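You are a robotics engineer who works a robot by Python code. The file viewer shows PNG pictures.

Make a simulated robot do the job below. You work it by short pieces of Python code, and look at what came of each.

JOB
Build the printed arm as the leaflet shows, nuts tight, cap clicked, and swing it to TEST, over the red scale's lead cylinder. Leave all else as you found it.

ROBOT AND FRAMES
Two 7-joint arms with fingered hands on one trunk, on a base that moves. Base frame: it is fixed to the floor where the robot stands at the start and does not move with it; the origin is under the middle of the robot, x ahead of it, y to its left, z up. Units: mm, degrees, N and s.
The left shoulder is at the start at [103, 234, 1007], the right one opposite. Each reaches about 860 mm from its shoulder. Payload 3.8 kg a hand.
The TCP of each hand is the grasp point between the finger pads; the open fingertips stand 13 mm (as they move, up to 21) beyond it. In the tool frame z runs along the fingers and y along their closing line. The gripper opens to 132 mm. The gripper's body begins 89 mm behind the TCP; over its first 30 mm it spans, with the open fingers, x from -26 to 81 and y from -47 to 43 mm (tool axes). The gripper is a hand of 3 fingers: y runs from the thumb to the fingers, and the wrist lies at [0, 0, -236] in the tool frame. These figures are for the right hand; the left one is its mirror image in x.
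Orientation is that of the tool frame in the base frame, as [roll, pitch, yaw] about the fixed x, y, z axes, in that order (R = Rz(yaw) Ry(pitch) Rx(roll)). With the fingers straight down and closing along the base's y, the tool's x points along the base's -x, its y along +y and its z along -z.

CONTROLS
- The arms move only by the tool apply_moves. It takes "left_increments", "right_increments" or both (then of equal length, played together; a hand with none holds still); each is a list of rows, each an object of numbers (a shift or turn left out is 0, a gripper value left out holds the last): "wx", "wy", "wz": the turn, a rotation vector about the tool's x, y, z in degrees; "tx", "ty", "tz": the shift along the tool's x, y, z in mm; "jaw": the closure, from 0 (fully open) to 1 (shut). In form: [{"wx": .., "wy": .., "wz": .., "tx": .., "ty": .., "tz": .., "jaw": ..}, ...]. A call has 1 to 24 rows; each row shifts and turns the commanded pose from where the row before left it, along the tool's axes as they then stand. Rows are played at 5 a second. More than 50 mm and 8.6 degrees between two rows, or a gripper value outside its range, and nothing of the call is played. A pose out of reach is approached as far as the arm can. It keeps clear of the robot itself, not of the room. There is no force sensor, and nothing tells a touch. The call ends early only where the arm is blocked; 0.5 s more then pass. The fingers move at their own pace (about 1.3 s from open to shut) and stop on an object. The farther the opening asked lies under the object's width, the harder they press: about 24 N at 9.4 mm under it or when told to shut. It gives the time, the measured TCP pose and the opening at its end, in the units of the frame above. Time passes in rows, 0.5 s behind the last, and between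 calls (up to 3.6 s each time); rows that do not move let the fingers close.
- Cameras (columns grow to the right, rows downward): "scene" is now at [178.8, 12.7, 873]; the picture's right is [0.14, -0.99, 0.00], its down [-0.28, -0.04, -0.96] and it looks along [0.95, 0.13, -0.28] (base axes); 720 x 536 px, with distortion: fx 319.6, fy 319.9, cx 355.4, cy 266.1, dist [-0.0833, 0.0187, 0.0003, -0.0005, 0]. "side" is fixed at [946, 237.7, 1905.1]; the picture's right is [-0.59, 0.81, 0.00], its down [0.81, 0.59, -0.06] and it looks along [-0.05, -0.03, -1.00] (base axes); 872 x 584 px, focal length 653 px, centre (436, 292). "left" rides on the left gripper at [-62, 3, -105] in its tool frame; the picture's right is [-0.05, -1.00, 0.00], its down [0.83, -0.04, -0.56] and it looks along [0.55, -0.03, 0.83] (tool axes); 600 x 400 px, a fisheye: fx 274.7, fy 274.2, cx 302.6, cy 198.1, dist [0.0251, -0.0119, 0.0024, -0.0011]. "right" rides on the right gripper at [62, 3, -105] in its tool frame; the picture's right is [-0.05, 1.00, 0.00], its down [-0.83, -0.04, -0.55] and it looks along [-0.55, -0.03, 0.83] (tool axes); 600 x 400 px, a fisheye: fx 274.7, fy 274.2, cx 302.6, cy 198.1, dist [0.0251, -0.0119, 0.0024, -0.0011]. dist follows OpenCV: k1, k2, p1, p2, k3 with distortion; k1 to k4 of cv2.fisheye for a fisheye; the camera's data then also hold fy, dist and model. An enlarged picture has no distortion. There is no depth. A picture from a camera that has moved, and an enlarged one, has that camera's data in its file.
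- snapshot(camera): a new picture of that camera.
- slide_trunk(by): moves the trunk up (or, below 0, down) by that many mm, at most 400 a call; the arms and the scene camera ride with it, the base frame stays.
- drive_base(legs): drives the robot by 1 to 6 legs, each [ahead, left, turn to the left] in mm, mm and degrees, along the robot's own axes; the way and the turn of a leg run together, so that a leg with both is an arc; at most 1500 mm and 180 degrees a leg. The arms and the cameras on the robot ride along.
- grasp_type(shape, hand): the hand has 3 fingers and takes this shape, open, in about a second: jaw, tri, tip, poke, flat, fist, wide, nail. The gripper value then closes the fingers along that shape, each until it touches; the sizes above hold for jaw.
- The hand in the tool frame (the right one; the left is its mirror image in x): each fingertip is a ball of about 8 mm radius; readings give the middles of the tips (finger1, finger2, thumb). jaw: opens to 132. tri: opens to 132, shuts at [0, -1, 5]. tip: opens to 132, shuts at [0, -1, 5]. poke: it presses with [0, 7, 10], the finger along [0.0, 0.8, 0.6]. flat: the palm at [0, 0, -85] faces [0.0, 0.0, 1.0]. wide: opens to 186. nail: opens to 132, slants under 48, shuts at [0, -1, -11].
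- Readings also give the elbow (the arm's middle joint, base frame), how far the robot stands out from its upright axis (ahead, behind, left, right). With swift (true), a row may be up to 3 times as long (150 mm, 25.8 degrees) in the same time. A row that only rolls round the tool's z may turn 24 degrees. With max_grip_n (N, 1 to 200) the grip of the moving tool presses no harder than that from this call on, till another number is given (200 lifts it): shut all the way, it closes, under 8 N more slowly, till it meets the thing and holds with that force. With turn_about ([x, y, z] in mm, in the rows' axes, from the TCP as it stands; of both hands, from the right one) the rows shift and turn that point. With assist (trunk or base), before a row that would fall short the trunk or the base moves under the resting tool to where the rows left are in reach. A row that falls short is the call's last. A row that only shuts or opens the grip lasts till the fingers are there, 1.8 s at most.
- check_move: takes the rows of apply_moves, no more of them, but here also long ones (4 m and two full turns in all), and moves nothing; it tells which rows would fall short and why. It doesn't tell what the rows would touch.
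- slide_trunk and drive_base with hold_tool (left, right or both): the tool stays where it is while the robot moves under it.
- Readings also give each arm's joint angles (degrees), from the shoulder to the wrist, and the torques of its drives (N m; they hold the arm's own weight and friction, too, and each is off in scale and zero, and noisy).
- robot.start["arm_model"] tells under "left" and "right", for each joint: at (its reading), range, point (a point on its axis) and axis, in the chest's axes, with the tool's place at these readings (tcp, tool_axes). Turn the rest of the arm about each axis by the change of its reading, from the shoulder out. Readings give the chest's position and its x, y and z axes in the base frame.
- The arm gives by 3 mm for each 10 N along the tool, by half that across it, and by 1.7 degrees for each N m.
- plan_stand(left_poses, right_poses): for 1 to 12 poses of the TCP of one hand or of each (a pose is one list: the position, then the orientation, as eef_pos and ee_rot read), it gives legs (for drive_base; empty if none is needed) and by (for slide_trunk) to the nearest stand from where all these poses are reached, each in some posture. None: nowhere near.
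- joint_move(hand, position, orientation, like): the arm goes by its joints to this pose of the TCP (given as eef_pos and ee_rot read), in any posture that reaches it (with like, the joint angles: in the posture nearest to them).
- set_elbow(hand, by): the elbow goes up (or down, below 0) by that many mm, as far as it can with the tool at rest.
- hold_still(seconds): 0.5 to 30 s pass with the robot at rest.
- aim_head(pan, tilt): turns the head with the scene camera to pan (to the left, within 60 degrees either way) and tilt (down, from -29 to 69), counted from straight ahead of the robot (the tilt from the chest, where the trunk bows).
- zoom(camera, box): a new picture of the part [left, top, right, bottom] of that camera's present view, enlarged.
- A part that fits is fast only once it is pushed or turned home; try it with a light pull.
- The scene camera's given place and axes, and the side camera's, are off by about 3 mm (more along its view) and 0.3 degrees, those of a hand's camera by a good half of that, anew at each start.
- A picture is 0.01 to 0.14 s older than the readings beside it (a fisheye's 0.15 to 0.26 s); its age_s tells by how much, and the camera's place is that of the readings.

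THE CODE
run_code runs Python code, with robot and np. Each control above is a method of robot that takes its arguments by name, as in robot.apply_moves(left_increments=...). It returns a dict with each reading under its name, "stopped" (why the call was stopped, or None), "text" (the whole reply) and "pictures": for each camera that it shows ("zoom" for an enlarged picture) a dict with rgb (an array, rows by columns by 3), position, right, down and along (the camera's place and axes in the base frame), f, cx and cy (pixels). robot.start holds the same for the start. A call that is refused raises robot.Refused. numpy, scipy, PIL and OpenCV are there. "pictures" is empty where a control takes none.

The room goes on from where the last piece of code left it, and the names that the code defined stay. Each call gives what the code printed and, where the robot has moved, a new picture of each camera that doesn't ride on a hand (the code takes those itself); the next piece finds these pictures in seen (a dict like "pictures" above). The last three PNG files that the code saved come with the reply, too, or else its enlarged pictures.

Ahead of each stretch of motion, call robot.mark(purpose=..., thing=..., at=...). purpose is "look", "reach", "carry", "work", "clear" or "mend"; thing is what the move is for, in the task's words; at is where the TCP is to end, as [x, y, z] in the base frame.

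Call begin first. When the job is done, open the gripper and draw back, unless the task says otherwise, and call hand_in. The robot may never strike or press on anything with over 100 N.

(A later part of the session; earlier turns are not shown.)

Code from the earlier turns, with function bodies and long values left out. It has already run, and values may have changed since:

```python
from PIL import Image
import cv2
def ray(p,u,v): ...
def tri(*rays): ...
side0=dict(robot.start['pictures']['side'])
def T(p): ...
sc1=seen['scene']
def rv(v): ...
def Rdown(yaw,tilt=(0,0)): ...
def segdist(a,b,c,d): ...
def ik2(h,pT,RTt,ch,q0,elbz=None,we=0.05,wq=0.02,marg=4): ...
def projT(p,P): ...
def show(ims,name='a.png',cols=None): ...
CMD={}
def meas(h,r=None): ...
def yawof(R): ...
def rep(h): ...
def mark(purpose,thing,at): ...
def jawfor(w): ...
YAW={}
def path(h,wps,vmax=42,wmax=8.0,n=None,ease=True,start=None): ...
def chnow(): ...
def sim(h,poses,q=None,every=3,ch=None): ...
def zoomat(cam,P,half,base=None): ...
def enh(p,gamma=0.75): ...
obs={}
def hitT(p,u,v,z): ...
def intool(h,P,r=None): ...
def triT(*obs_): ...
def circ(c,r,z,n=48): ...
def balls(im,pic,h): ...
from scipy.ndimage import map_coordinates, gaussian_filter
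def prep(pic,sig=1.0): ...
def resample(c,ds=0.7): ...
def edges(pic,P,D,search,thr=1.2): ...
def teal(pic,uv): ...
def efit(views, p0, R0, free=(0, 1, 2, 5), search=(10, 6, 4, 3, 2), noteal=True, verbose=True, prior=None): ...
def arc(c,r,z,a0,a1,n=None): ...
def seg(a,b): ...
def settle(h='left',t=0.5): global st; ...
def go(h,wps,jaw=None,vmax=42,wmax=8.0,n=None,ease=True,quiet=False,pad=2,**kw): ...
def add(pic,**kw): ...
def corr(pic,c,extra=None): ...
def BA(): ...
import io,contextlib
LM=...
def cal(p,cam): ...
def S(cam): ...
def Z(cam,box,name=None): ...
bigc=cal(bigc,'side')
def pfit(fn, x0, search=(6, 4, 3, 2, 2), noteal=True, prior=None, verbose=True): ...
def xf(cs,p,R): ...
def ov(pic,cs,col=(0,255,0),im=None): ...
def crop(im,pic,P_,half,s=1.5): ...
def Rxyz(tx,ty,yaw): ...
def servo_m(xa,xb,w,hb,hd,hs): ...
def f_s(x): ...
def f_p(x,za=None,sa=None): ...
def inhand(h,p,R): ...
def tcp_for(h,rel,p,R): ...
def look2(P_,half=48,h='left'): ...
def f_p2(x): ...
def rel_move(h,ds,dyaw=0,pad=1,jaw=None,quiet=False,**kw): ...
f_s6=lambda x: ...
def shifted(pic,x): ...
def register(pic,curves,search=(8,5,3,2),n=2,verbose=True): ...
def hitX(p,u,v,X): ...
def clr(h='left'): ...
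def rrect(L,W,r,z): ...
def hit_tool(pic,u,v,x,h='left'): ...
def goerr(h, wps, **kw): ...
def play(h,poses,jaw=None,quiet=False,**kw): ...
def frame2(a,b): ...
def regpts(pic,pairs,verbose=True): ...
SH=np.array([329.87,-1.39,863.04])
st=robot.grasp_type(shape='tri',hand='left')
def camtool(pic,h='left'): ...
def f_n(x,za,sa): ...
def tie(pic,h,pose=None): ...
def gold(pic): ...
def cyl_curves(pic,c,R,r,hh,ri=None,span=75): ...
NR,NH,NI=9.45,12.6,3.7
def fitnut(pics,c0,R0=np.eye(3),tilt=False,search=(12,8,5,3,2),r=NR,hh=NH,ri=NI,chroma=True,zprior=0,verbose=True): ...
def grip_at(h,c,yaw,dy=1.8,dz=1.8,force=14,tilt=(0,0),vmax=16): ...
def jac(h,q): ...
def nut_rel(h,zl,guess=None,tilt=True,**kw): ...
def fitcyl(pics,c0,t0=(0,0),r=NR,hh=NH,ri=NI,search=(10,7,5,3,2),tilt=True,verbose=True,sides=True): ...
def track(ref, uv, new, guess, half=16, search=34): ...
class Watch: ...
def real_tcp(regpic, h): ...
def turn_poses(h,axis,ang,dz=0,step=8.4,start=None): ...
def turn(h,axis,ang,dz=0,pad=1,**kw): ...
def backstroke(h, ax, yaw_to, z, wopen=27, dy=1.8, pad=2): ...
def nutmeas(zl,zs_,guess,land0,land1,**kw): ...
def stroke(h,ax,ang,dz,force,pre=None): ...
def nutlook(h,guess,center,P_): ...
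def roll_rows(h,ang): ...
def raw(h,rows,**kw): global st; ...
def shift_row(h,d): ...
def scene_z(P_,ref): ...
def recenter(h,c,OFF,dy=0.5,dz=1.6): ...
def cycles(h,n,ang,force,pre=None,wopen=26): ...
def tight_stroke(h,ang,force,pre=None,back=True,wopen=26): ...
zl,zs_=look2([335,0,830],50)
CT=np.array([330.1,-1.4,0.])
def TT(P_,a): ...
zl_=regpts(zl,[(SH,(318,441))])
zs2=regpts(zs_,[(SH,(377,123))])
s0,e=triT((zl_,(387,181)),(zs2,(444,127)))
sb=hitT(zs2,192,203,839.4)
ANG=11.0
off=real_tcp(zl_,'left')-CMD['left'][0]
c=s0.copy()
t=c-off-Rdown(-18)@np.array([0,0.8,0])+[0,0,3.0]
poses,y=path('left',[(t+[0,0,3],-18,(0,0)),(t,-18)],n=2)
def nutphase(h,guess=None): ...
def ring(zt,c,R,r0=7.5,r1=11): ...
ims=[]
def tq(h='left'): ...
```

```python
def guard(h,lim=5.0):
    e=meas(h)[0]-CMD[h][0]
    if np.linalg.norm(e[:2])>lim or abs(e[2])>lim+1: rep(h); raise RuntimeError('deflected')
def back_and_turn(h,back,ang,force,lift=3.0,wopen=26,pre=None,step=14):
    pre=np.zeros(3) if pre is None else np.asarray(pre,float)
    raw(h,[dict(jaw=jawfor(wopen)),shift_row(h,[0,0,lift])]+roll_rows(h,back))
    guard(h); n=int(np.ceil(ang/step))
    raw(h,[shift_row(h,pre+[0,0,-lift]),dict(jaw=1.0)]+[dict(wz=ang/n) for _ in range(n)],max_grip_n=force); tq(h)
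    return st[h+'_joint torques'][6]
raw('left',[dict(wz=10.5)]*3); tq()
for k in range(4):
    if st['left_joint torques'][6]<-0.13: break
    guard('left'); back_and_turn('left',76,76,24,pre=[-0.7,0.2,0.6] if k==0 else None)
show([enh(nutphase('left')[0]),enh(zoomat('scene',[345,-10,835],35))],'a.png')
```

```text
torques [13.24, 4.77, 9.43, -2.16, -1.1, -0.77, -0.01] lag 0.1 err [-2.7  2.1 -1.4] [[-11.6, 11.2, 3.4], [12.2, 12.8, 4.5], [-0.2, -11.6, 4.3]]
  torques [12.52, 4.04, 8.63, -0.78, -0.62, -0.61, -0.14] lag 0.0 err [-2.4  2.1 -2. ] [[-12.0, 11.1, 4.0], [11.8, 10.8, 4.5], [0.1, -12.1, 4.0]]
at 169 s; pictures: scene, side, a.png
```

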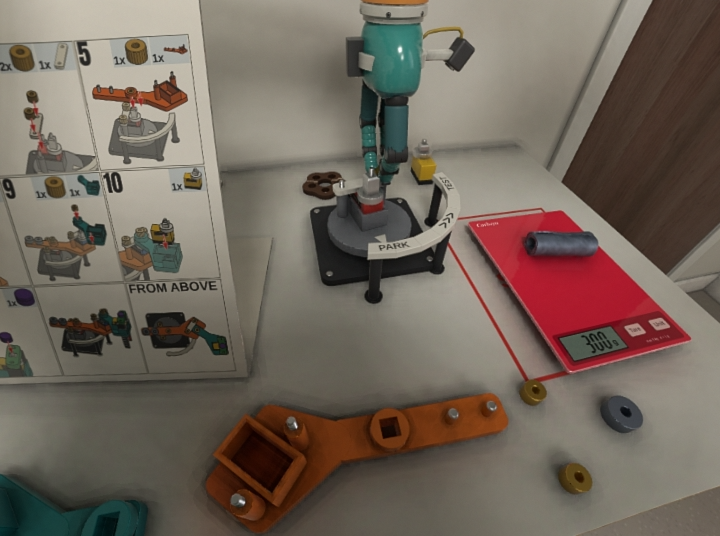

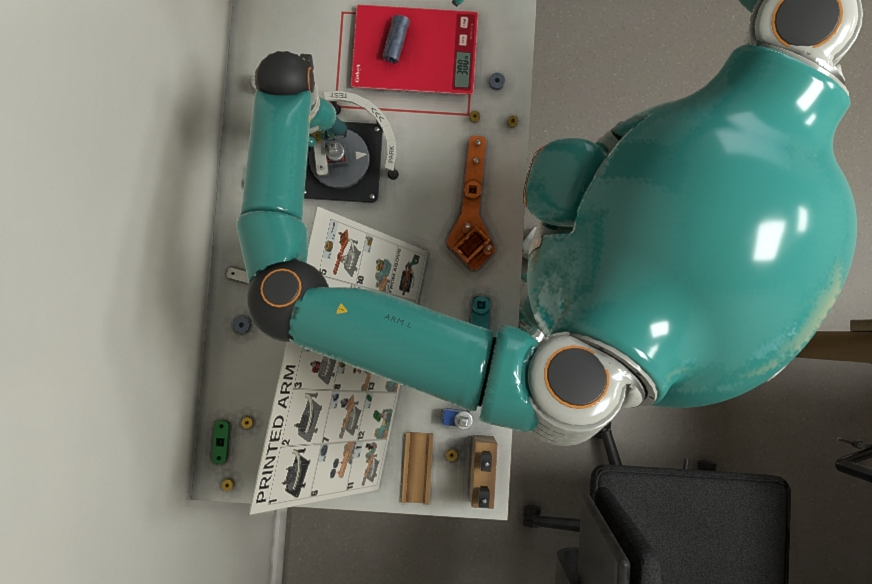

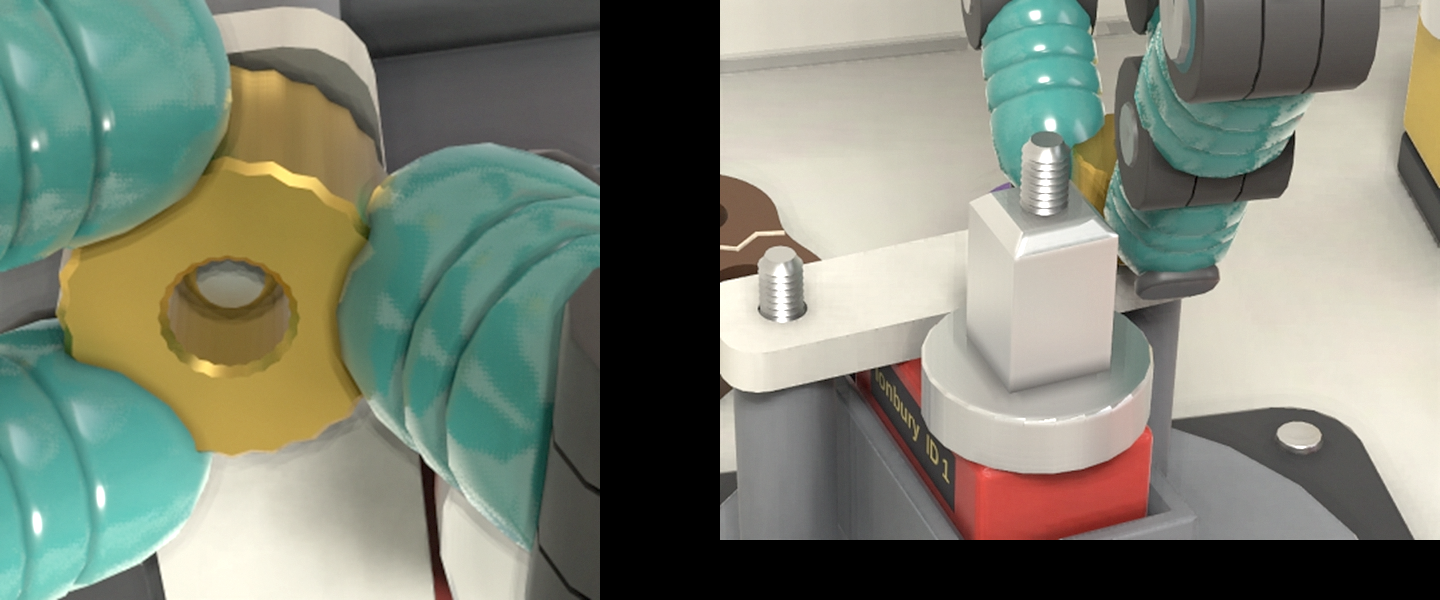

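```python
def ridge(h,guess=(0,1.5,2.3),ret=False):
    p,R=CMD[h]; z=zoomat(h,meas(h)[0]+[0,0,-3],16); zt=tie(z,h,CMD[h]); g=gold(zt)
    c0=p+R@np.array(guess); best=None
    im=np.asarray(zt['rgb']).astype(np.float32); G=np.hypot(*np.gradient(gaussian_filter(np.sqrt(im.mean(-1)),1.5)))
    a=np.linspace(0,2*np.pi,60,endpoint=False)
    for dx in np.arange(-4,4.1,0.3):
        for dy in np.arange(-4,4.1,0.3):
            uv=projT(zt,np.c_[c0[0]+dx+3.85*np.cos(a),c0[1]+dy+3.85*np.sin(a),np.full(60,c0[2])])
            s=np.percentile(map_coordinates(G,[uv[:,1],uv[:,0]],order=1),30)
            if best is None or s>best[0]: best=(s,c0+[dx,dy,0])
    c=best[1]; x=pfit(lambda x:[(zt,[circ(x,x[2],c[2],36)])],[c[0],c[1],3.85],search=(4,3,3),verbose=False,noteal=False); c=np.array([x[0],x[1],c[2]]); sc=x[2]/3.85
    a=np.radians(np.arange(0,360,1.0)); out=[]
    for r0,r1,pic in ((8.8,10.2,zt),):
        rr=np.linspace(r0,r1,24)*sc; P_=np.stack([np.outer(rr,np.cos(a)),np.outer(rr,np.sin(a)),np.zeros((24,360))],-1).reshape(-1,3)+c
        uv=projT(zt,P_); v=map_coordinates(g['_g'][...,0],[uv[:,1],uv[:,0]],order=1).reshape(24,360).mean(0)
        tl=teal(zt,uv).reshape(24,360).any(0); camaz=np.arctan2(*(T(zt['position'])-c)[1::-1]); w=(~tl)&(np.cos(a-camaz)<0.2)
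        v=v-gaussian_filter(v*w,8,mode='wrap')/np.maximum(gaussian_filter(w*1.,8,mode='wrap'),1e-3); F=(v*w*np.exp(24j*a)).sum()/max(w.sum(),1)
    ph=np.degrees(np.angle(F))/24   # ridge angle in the table frame, mod 15
    print('  ridge in table %.1f in hand %.1f amp %.2f'%(ph%15,(ph-YAW[h])%15,abs(F)),'nut in tool',(R.T@(c-p)).round(1))
    return ph
ridge('left')
raw('left',[dict(jaw=jawfor(26)),shift_row('left',[0,0,3])]+roll_rows('left',70)); guard('left')
raw('left',[shift_row('left',[-0.5,0.5,-3]),dict(jaw=1.0),dict(tz=0.0)],max_grip_n=24); tq(); ridge('left')
for k in range(4):
    raw('left',[dict(wz=6.0)]*(1 if k<2 else 2)+[dict(tz=0.0)]*2); tq(); ridge('left'); guard('left')
```

```text
ridge in table 1.9 in hand 3.4 amp 1.41 nut in tool [0.6 2.8 2.3]
  torques [12.09, 3.56, 7.96, 0.11, -0.04, 0.04, 0.06] lag -0.2 err [-0.9 -0.3 -1.3] [[-11.7, 10.9, 3.7], [12.3, 11.0, 5.1], [0.3, -13.0, 4.8]]
  ridge in table 9.6 in hand 1.1 amp 1.33 nut in tool [-0.5  2.   2.3]
  torques [11.97, 4.52, 8.0, -0.23, -0.02, 0.32, 0.07] lag 0.2 err [-1.  -0.1 -1.2] [[-11.7, 10.9, 3.7], [12.3, 11.0, 5.1], [0.3, -12.8, 3.4]]
  ridge in table 2.6 in hand 0.1 amp 0.62 nut in tool [-0.4  2.4  2.3]
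  torques [11.93, 4.26, 7.75, -0.09, -0.18, 0.13, -0.02] lag 0.0 err [-1.  -0.3 -1.7] [[-12.0, 9.9, 4.9], [12.4, 10.4, 4.1], [0.2, -12.1, 3.8]]
  ridge in table 12.5 in hand 1.0 amp 0.50 nut in tool [0.2 2.3 2.3]
  torques [12.78, 4.6, 8.58, -1.11, -0.43, 0.12, -0.12] lag 0.1 err [-1.3  0.  -1.6] [[-12.0, 9.9, 4.9], [12.4, 10.4, 4.1], [0.2, -12.1, 3.8]]
  ridge in table 4.2 in hand 4.7 amp 1.16 nut in tool [0.  2.2 2.3]
  torques [12.85, 5.31, 8.21, -0.99, -0.51, 0.22, -0.17] lag 0.1 err [-1.6  0.3 -2.3] [[-11.9, 10.7, 5.4], [12.4, 10.4, 4.1], [-0.2, -13.1, 2.9]]
  ridge in table 1.8 in hand 14.3 amp 0.90 nut in tool [-0.2  2.2  2.3]
at 177 s; pictures: scene, side, 362_zoom.png, 365_zoom.png, 368_zoom.png
```

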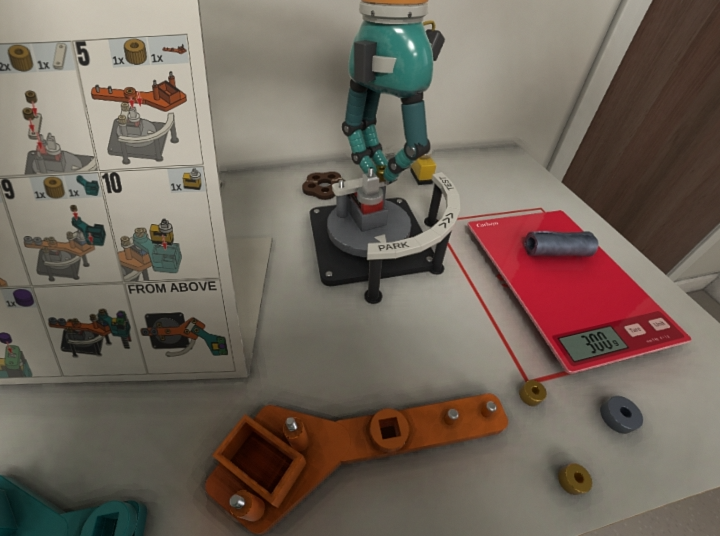

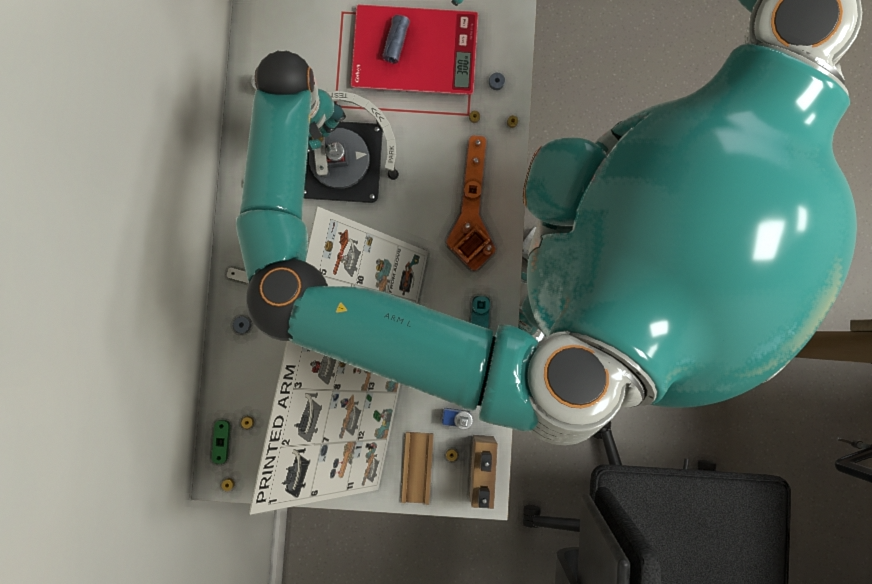

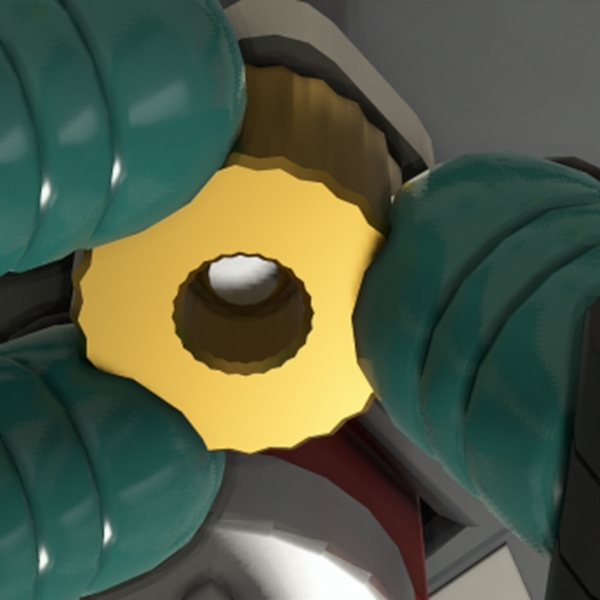

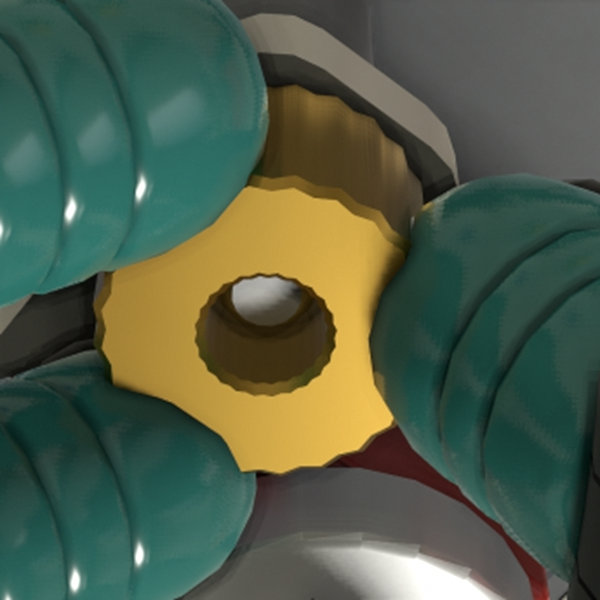

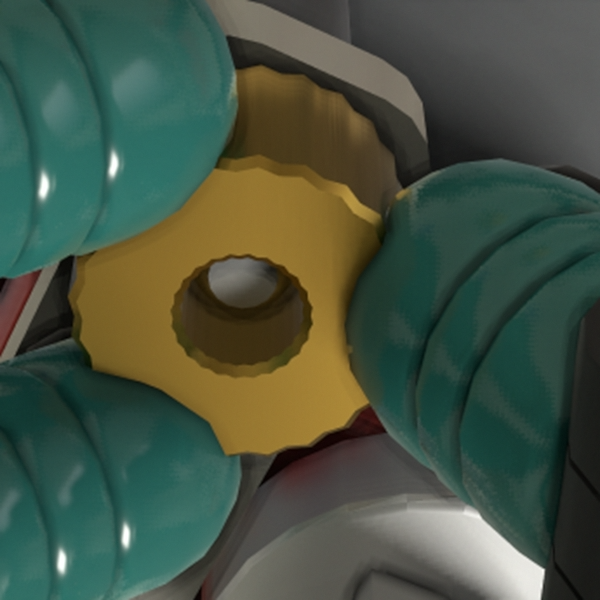

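```python
def blank(): Image.fromarray(np.zeros((8,8,3),np.uint8)).save('a.png')
for k in range(3):
    raw('left',[dict(wz=5.5)]*2+[dict(tz=0.0)]*2); tq(); ridge('left'); guard('left')
blank()
```

```text
torques [12.81, 4.13, 8.56, -1.26, -0.52, -0.06, -0.24] lag 0.4 err [-1.7  0.7 -2.3] [[-11.9, 10.7, 5.4], [11.9, 9.5, 3.7], [-0.2, -13.1, 2.9]]
  ridge in table 8.4 in hand 1.9 amp 1.38 nut in tool [-0.2  2.2  2.3]
  torques [12.67, 3.3, 8.17, -0.93, -0.55, -0.52, -0.28] lag 0.6 err [-3.5  1.3 -3.1] [[-11.7, 12.4, 5.5], [11.9, 9.5, 3.7], [-0.2, -13.1, 2.9]]
  ridge in table 0.4 in hand 4.9 amp 1.41 nut in tool [-0.4  2.4  2.3]
  torques [13.1, 2.75, 8.97, -0.91, -0.77, -1.02, -0.16] lag 0.0 err [-2.2  2.1 -2.1] [[-11.7, 12.4, 5.5], [12.1, 7.5, 3.7], [0.6, -13.4, 4.2]]
  ridge in table 12.7 in hand 13.2 amp 1.35 nut in tool [-1.2  2.3  2.3]
at 179 s; pictures: scene, side, a.png
```

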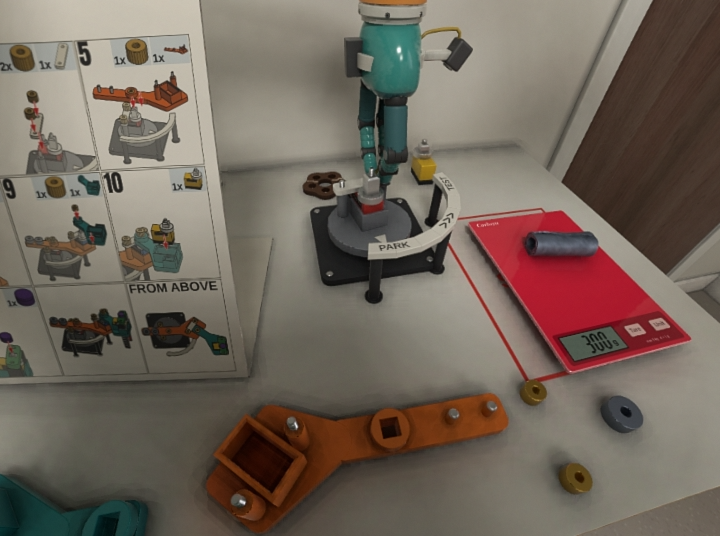

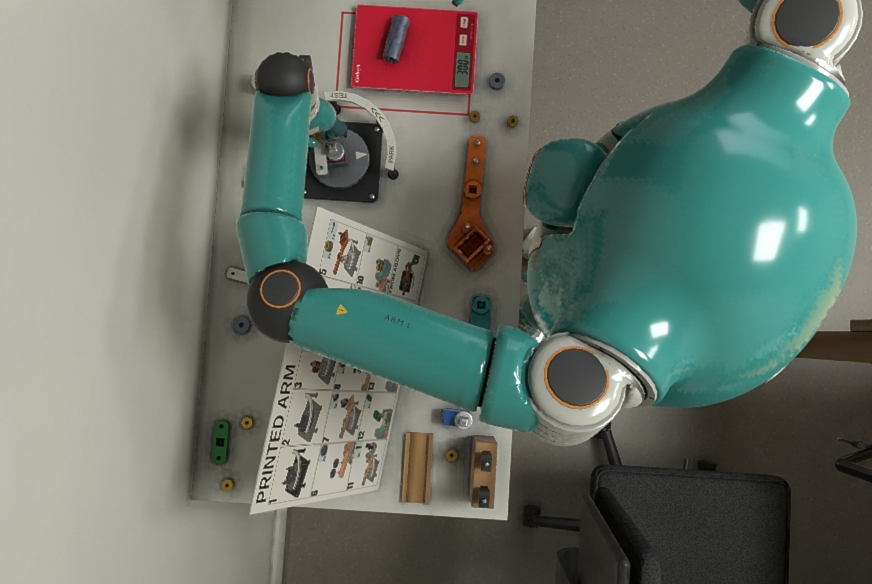

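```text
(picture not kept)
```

```python
def final_stroke(h,back,pre=(0,0,0),steps=6,ang=11,force=200):
    raw(h,[dict(jaw=jawfor(26)),shift_row(h,[0,0,3])]+roll_rows(h,back)); guard(h)
    raw(h,[shift_row(h,np.array(pre,float)+[0,0,-3]),dict(jaw=1.0),dict(tz=0.0)],max_grip_n=force); tq(h); ph=ridge(h); tot=0; still=0
    for k in range(steps):
        raw(h,[dict(wz=ang/2)]*2+[dict(tz=0.0)]*2); guard(h,6)
        with contextlib.redirect_stdout(io.StringIO()): p2=ridge(h)
        d=(ph-p2+2)%15-2; ph=p2; tot+=d; print('  nut turned %.1f of %d'%(d,ang),'tq',st[h+'_joint torques'][6],'w',st[h+'_grip_width'])
        still=still+1 if d<2.5 else 0
        if still>=2: break
    return tot,still
print(final_stroke('left',69,(-0.3,0.3,0.5))); blank()
```

```text
torques [11.89, 3.04, 7.6, 0.23, 0.03, 0.22, 0.04] lag 0.0 err [-0.7 -0.7 -1.3] [[-11.8, 11.1, 6.5], [12.0, 9.3, 4.9], [-0.3, -14.1, 3.5]]
  ridge in table 13.0 in hand 4.5 amp 0.29 nut in tool [-1.2  1.2  2.3]
  nut turned 0.5 of 11 tq -0.1 w 7.4
  nut turned 0.3 of 11 tq -0.23 w 7.2
(np.float64(0.806316373431307), 2)
at 185 s; pictures: scene, side, a.png
```

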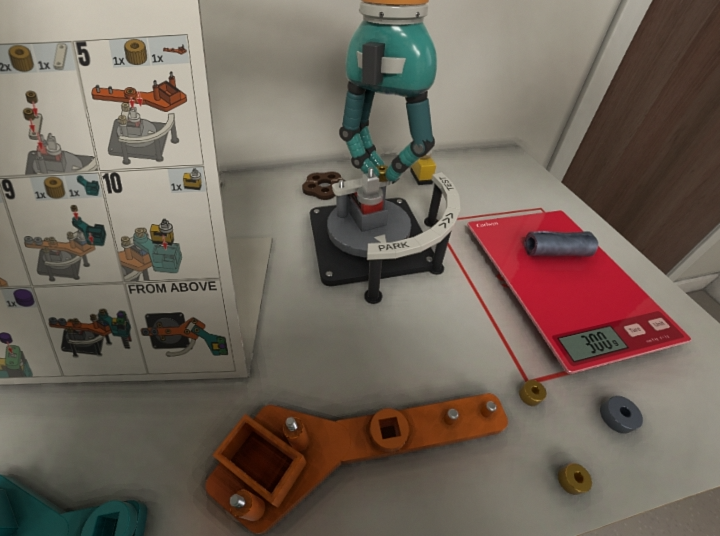

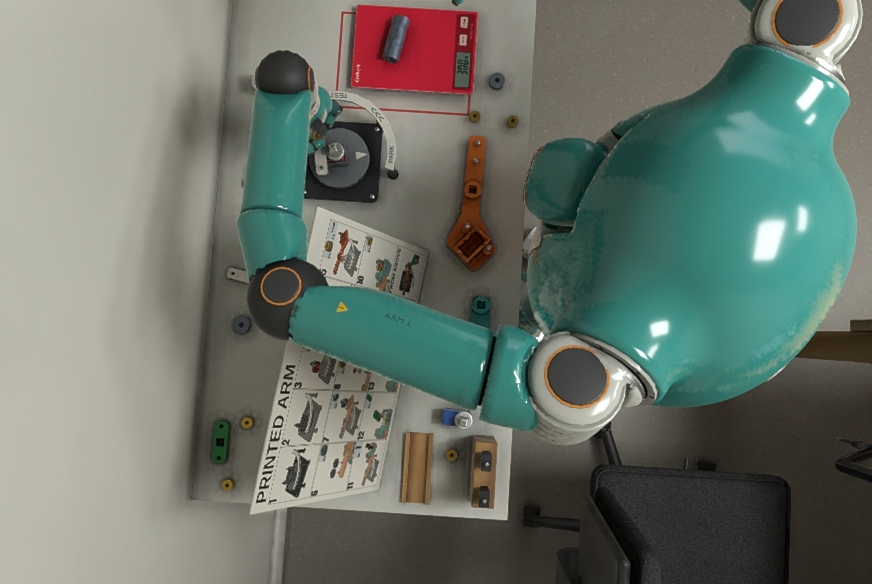

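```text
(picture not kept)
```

```python
def more(h,steps,ang=11):
    with contextlib.redirect_stdout(io.StringIO()): ph=ridge(h)
    for k in range(steps):
        raw(h,[dict(wz=ang/2)]*2+[dict(tz=0.0)]*2); guard(h,6)
        with contextlib.redirect_stdout(io.StringIO()): p2=ridge(h)
        d=(ph-p2+2)%15-2; ph=p2; print('  nut turned %.1f of %d'%(d,ang),'tq',st[h+'_joint torques'][6],'w',st[h+'_grip_width'])
more('left',3); blank()
```

```text
nut turned -0.4 of 11 tq -0.1 w 7.1
  nut turned 1.6 of 11 tq -0.17 w 7.2
  nut turned -0.9 of 11 tq -0.25 w 6.8
at 188 s; pictures: scene, side, a.png
```

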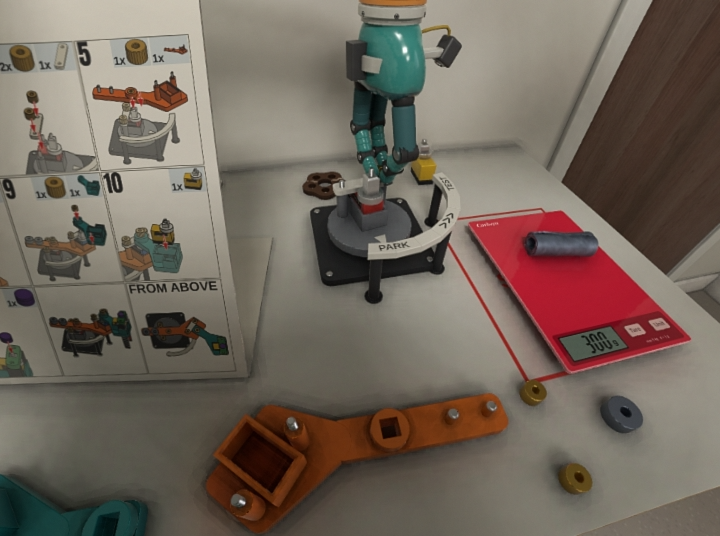

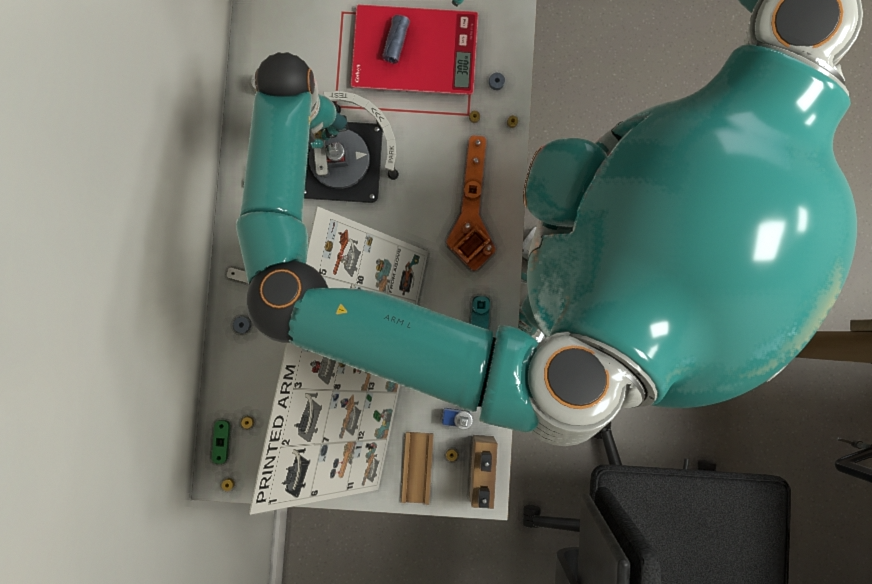

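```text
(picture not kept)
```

```python
mark('clear','nut',[362,-20,890])
raw('left',[dict(jaw=jawfor(30)),shift_row('left',[0,0,12]),shift_row('left',[2,3,30])]); 
s0c=cal(side0,'side'); sc1c=cal(sc1,'scene')
LA=T(tri(ray(s0c,317.5,207),ray(sc1c,401,200))[0]); LB=T(tri(ray(s0c,250.5,514),ray(sc1c,348,191))[0]); print(LA,LB); LA=LA+[4,0,0]; LB=LB+[4,0,0]
nE=LM['nutE'].copy(); nF=hitT(cal(obs['L1nutF'],'left'),300,300,773); nF=hitT(bigc,282,2911,773); print(nE,nF)
ch=chnow()
for nm,P_ in (('E',nE),('F',nF)):
  for tilt in (0,6):
    for ez in (1150,1200,1250):
        q,e,pts=ik2('left',P_+[0,0,2],Rdown(120,(0,tilt)),ch,np.array([75,85,-100,70,-70,50,70.]),elbz=ez,we=0.03,wq=0.005)
        print(nm,tilt,ez,q.round(0),round(e,1),pts[3].round(0),segdist(pts[3],pts[5],LA,LB).round(0))
blank()
```

```text
[ 314.31  129.67 1027.52] [ 370.53  544.2  1023.85]
[456.07 464.23 773.04] [481.17 571.27 773.  ]
E 0 1150 [ 30.  86. -50.  82. -88.  62.  62.] 0.0 [ 218.  578. 1152.] 33.0
E 0 1200 [ 60.  90. -92.  82. -75.  49.  60.] 0.0 [ 242.  554. 1201.] 49.0
E 0 1250 [  94.   82. -143.   81.  -49.   34.   48.] 0.0 [ 275.  499. 1247.] 64.0
E 6 1150 [ 40.  84. -60.  74. -81.  66.  56.] 0.0 [ 235.  560. 1151.] 44.0
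E 6 1200 [  68.   86. -103.   75.  -64.   54.   52.] 0.0 [ 260.  532. 1200.] 63.0
E 6 1250 [  92.   79. -143.   74.  -39.   42.   40.] 0.0 [ 286.  482. 1236.] 78.0
F 0 1150 [ 31.  86. -55.  61. -75.  60.  38.] 0.0 [ 217.  579. 1152.] 49.0
F 0 1200 [  66.   88. -111.   61.  -47.   47.   29.] 0.0 [ 250.  545. 1199.] 60.0
F 0 1250 [  82.   82. -143.   61.  -24.   41.   17.] 0.0 [ 272.  512. 1216.] 66.0
F 6 1150 [ 45.  83. -74.  51. -65.  65.  31.] 0.0 [ 243.  551. 1151.] 53.0
F 6 1200 [  77.   79. -138.   50.  -24.   53.   17.] 0.0 [ 279.  501. 1192.] 72.0
F 6 1250 [  79.   77. -143.   50.  -19.   52.   15.] 0.1 [ 283.  495. 1194.] 73.0
at 190 s; pictures: scene, side, a.png
```

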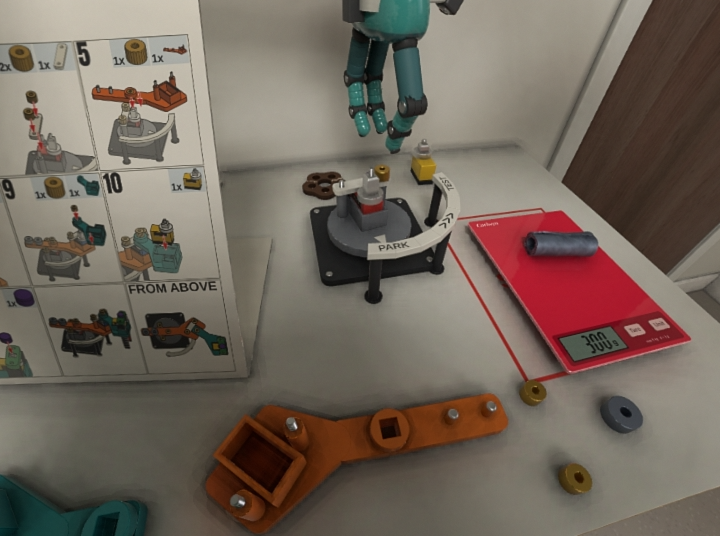

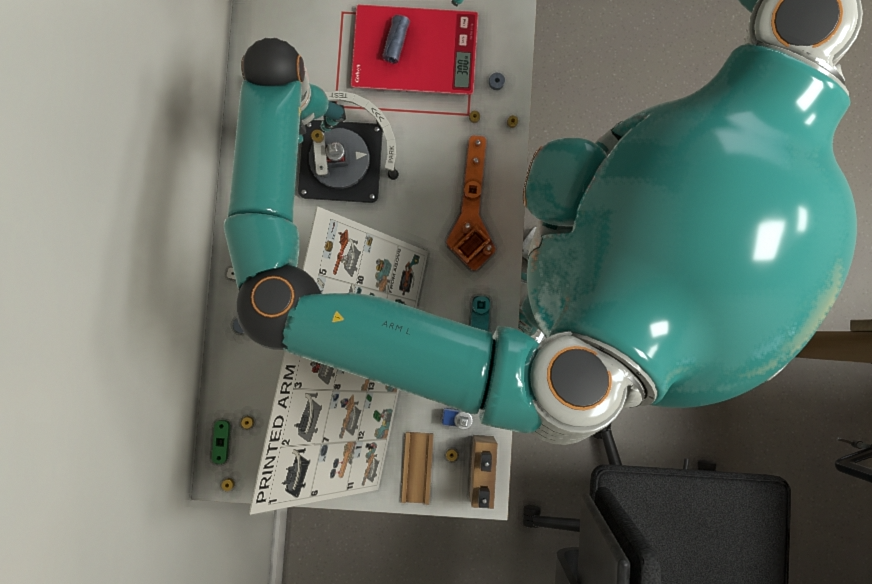

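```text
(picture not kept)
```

```python
mark('reach','nut',nE+[0,0,2])
wp=[([425,70,925],-45,(0,1)),([458,250,930],5,(0,3)),([458,440,900],40,(0,5)),([nE[0]+1,nE[1],835],45,(0,5))]
poses,y=path('left',wp+[(nE+[0,0,2],45)]); sim('left',poses,every=4)
go('left',wp,jaw=jawfor(32),vmax=40); print('clr',clr())
b=S('left'); zl=zoomat('left',nE,30,b); zt=tie(zl,'left',CMD['left'])
c,_,ims=fitnut([zt],nE); show([enh(b),ims[0]],'a.png')
```

```text
0 [372.  -9. 897.] [ 90.  43. -84.  79. -87.  78. -77.] 0.0 elb [ 317.  279. 1193.] clr 135.0
4 [430.  86. 926.] [ 89.  57. -83.  82. -83.  80. -57.] 0.0 elb [ 321.  357. 1214.] clr 168.0
8 [455. 196. 930.] [ 86.  72. -84.  88. -80.  78. -36.] 0.0 elb [ 304.  440. 1228.] clr 175.0
12 [458. 345. 923.] [ 80.  90. -86.  91. -75.  75. -22.] 0.0 elb [ 256.  529. 1246.] clr 169.0
16 [457. 464. 836.] [ 67.  93. -92.  81. -70.  62. -19.] 0.0 elb [ 238.  555. 1226.] clr 99.0
18 [456. 464. 775.] [ 62.  87. -94.  76. -69.  55. -21.] 0.0 elb [ 253.  541. 1193.] clr 58.0
left p [455.8 464.3 831.1] yaw 44.8 zax [-0.09 -0.   -1.  ] err [-1.3  0.  -3.9] [-0.1  0.2 -0.1] w 32.7 t 193.8 stopped None
   q [66.6, 93.0, -92.3, 80.9, -69.7, 61.0, -19.6] elb [ 239.  554. 1221.] tips [[-11.4, 24.1, 5.3], [11.2, 24.0, 5.0], [0.2, -24.9, 4.9]]
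clr 95.7348913983962
pfit [459.17 464.83 778.03] n 128 med 0.71
at 194 s; pictures: scene, side, a.png
```

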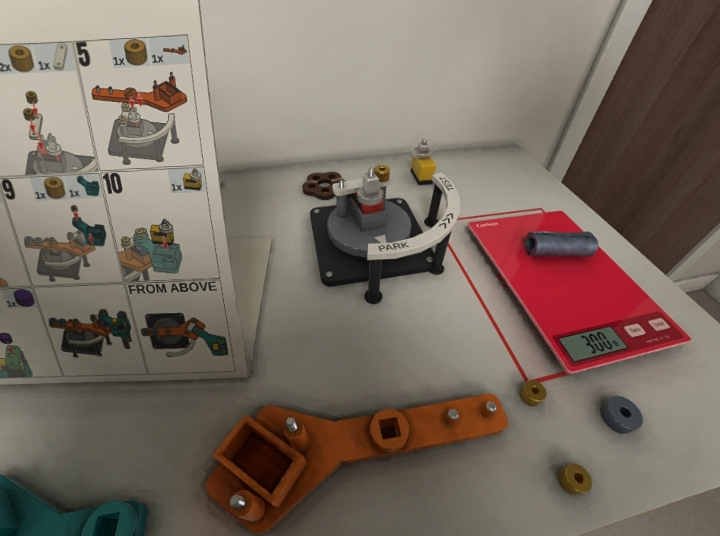

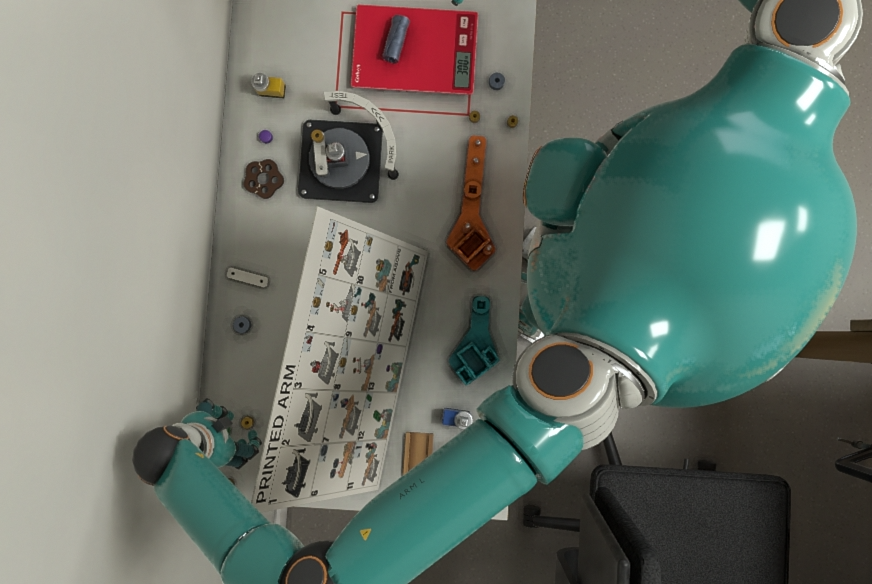

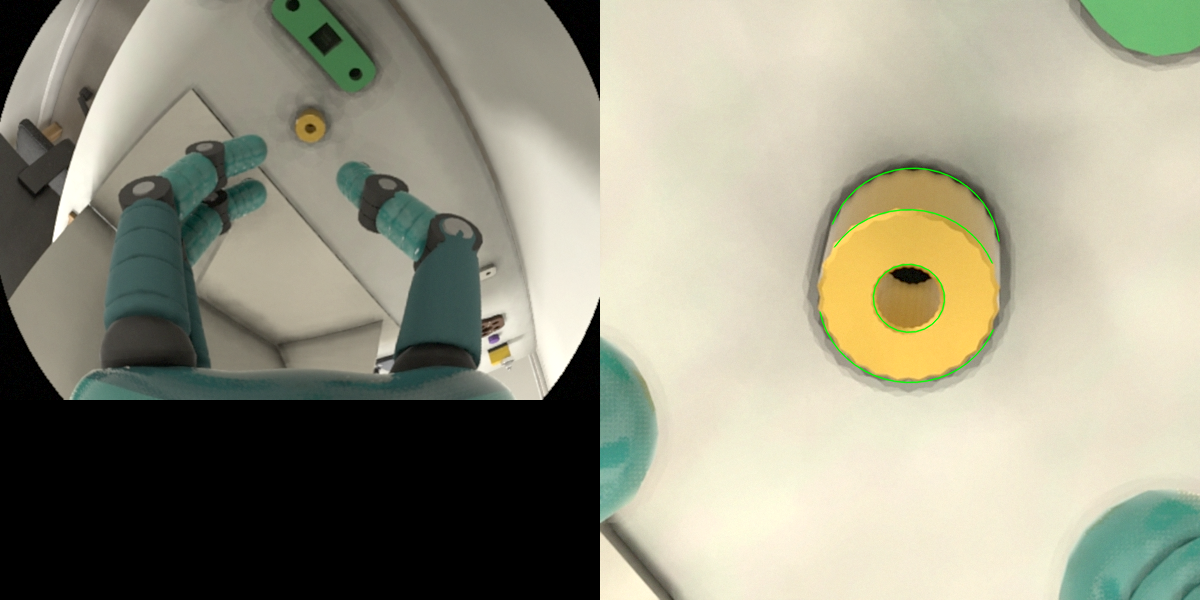

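```python
def recmd(h,e): CMD[h]=(CMD[h][0]+np.asarray(e,float),CMD[h][1])
recmd('left',[-1.4,0,-3.0]); c=np.array([458.8,464.6,777.3])+[-1.4,0,-3.0]
def pick_round(h,c,yaw,tilt=(0,0),dy=1.5,dz=2.2,force=9,fit=None,above=2.0,vmax=18):
    fit=fit or (lambda zt,g: fitnut([zt],g,verbose=False))
    R=Rdown(yaw,tilt); t=np.array(c,float)-R@np.array([0,dy,0])+[0,0,dz]
    go(h,[(t+[0,0,14],yaw,tilt),(t+[0,0,above],yaw,tilt)],vmax=vmax,quiet=True); print('clr %.0f'%clr(h))
    zt=tie(zoomat(h,meas(h)[0]+[0,0,-3],30),h,CMD[h]); c2,_,ims=fit(zt,np.array(c,float)); d=c2-R@np.array([0,dy,0])+[0,0,dz]-CMD[h][0]; print('correct',d.round(1))
    assert np.linalg.norm(d+[0,0,above])<5
    raw(h,[shift_row(h,d),dict(tz=0.0),dict(jaw=1.0)],max_grip_n=force); rep(h)
    zt=tie(zoomat(h,meas(h)[0]+[0,0,-3],30),h,CMD[h]); c3,_,ims=fit(zt,CMD[h][0]+R@np.array([0,dy,0])-[0,0,dz]); rn=CMD[h][1].T@(c3-CMD[h][0]); print('in tool',rn.round(1))
    return rn,ims
rn,ims=pick_round('left',c,45,(0,5)); show(ims,'a.png')
```

```text
clr 61
correct [-0.4  0.5 -1.7]
left p [458.5 465.  775. ] yaw 44.7 zax [-0.09  0.   -1.  ] err [ 0.4  0.9 -1.7] [ 0.1  0.1 -0.2] w 9.6 t 197.0 stopped None
   q [61.4, 86.8, -92.7, 75.2, -68.9, 55.6, -21.4] elb [ 253.  541. 1193.] tips [[-11.6, 10.3, 5.2], [12.6, 11.8, 4.8], [0.7, -15.1, 4.0]]
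in tool [-0.4  1.5  3.6]
at 197 s; pictures: scene, side, a.png
```

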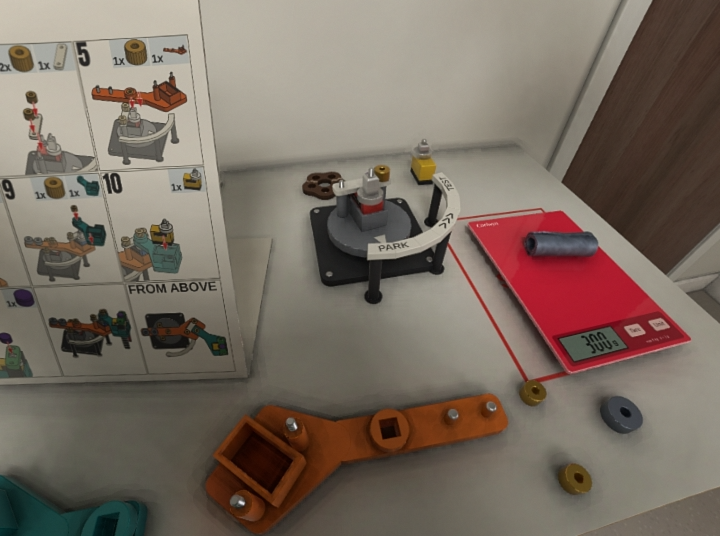

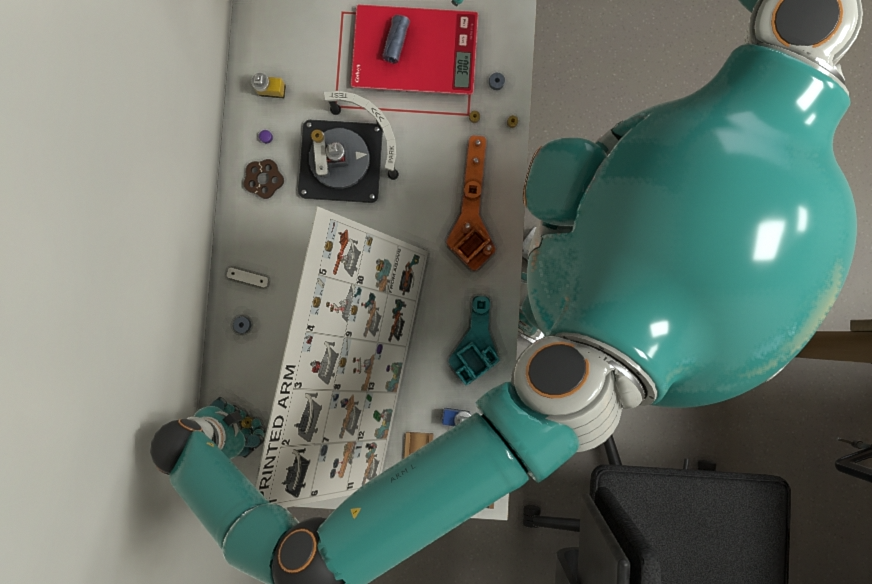

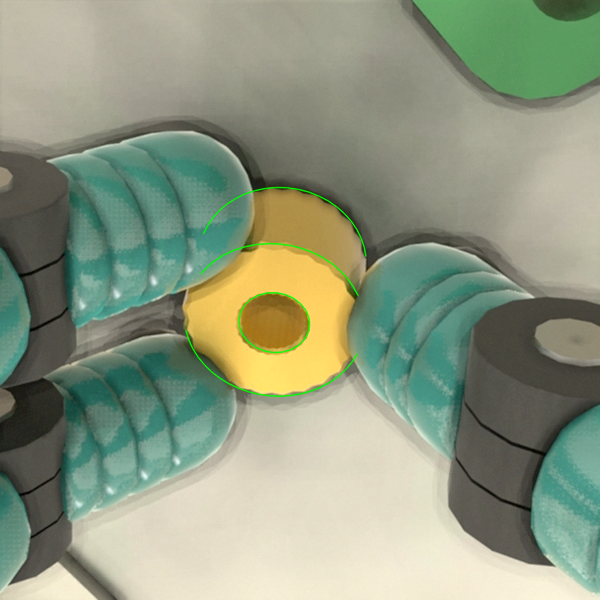

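```python
S0=TT([354.3,24.3,839.4],ANG); mark('carry','nut',S0+[0,0,8])
Rw=Rdown(22,(0,0)); Rn_=Rdown(45,(0,5)).T@np.array([0,0,1.])  # nut's axis in the tool
def upright(yaw,axis_tool):
    R=Rdown(yaw); a=R@axis_tool; w=np.cross(a,[0,0,1.]); s=np.linalg.norm(w); t=np.degrees(np.arcsin(s))*w/max(s,1e-9); return t[:2]
tl=upright(22,Rn_)*0.6; t=S0+[0,0,6+NH]-Rdown(22,tl)@rn
go('left',[([459,464,815],45,(0,5)),([458,420,890],42),([455,200,915],35),([410,70,900],26,tl),(t+[3,2,16],22,tl),(t,22,tl)],vmax=38)
zl,zs_=look2(S0+[-8,-10,3],42); show([enh(zl),enh(zs_)],'a.png')
```

```text
left p [350.4  29.1 863.2] yaw 22.2 zax [-0.04  0.02 -1.  ] err [1.1 2.2 1.6] [-0.2 -0.3  0.2] w 9.1 t 201.1 stopped None
   q [88.6, 47.4, -88.9, 87.4, -85.7, 73.0, 19.1] elb [ 321.  308. 1194.] tips [[-11.9, 11.6, 5.8], [12.6, 11.8, 4.8], [-0.3, -14.3, 4.4]]
at 201 s; pictures: scene, side, a.png
```

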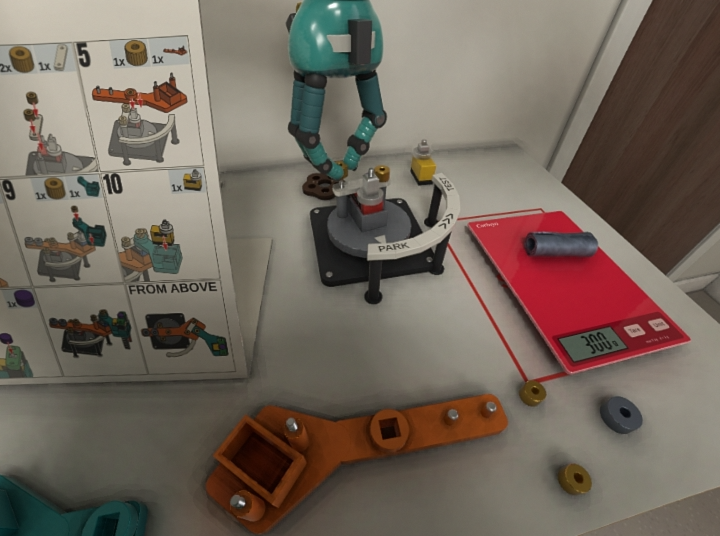

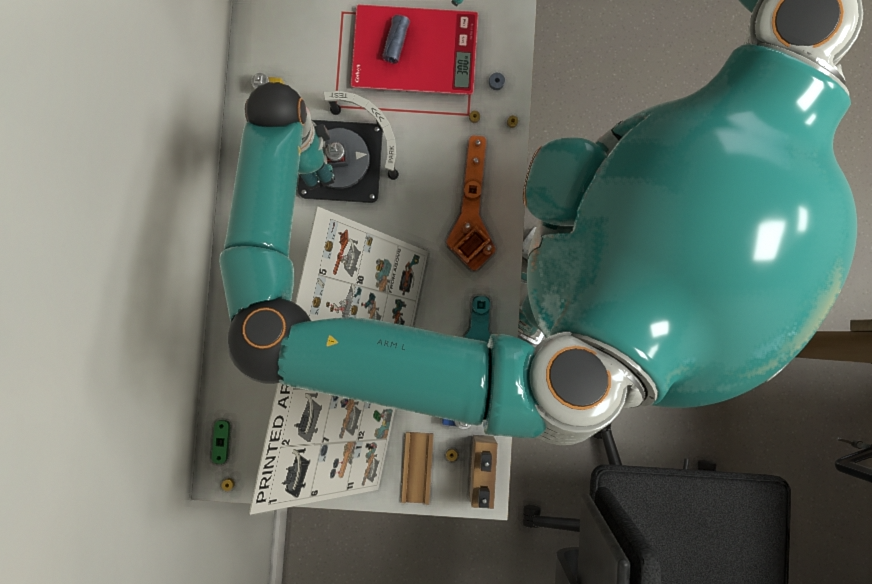

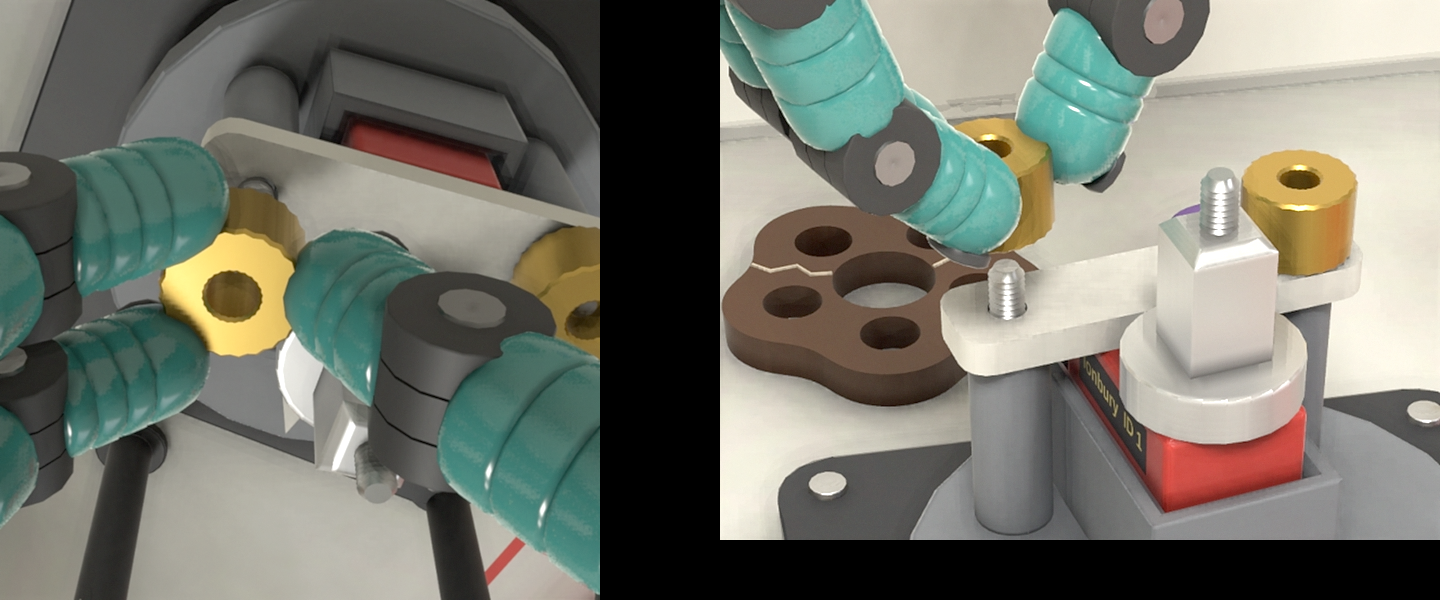

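```python
a=regpts(zl,[(SH,(378,491))]); b=regpts(zs_,[(SH,(501,174))])
S0=hitT(b,286,263,839.4); print('stud',S0,'check from hand cam',hitT(a,256,192,831.1))
X,e=triT((a,(232,296)),(b,(272,148))); print(X,e)
c,tl_,ims=fitcyl([a,b],X,(0,0),search=(6,4,3,2)); print('bottom-stud',c-rv([*tl_,0])@[0,0,NH]-S0); show(ims,'a.png')
```

```text
reg [0.85 0.61] [-0. -0.]
reg [0.36 0.42] [0. 0.]
stud [349.9   28.56 839.4 ] check from hand cam [350.23  28.53 831.1 ]
[348.68  30.34 860.48] [0.01 0.01]
pfit [348.78  30.38 860.57  -0.28   0.36] n 159 med 0.51
bottom-stud [-1.19  1.77  8.57]
at 201 s; pictures: a.png
```

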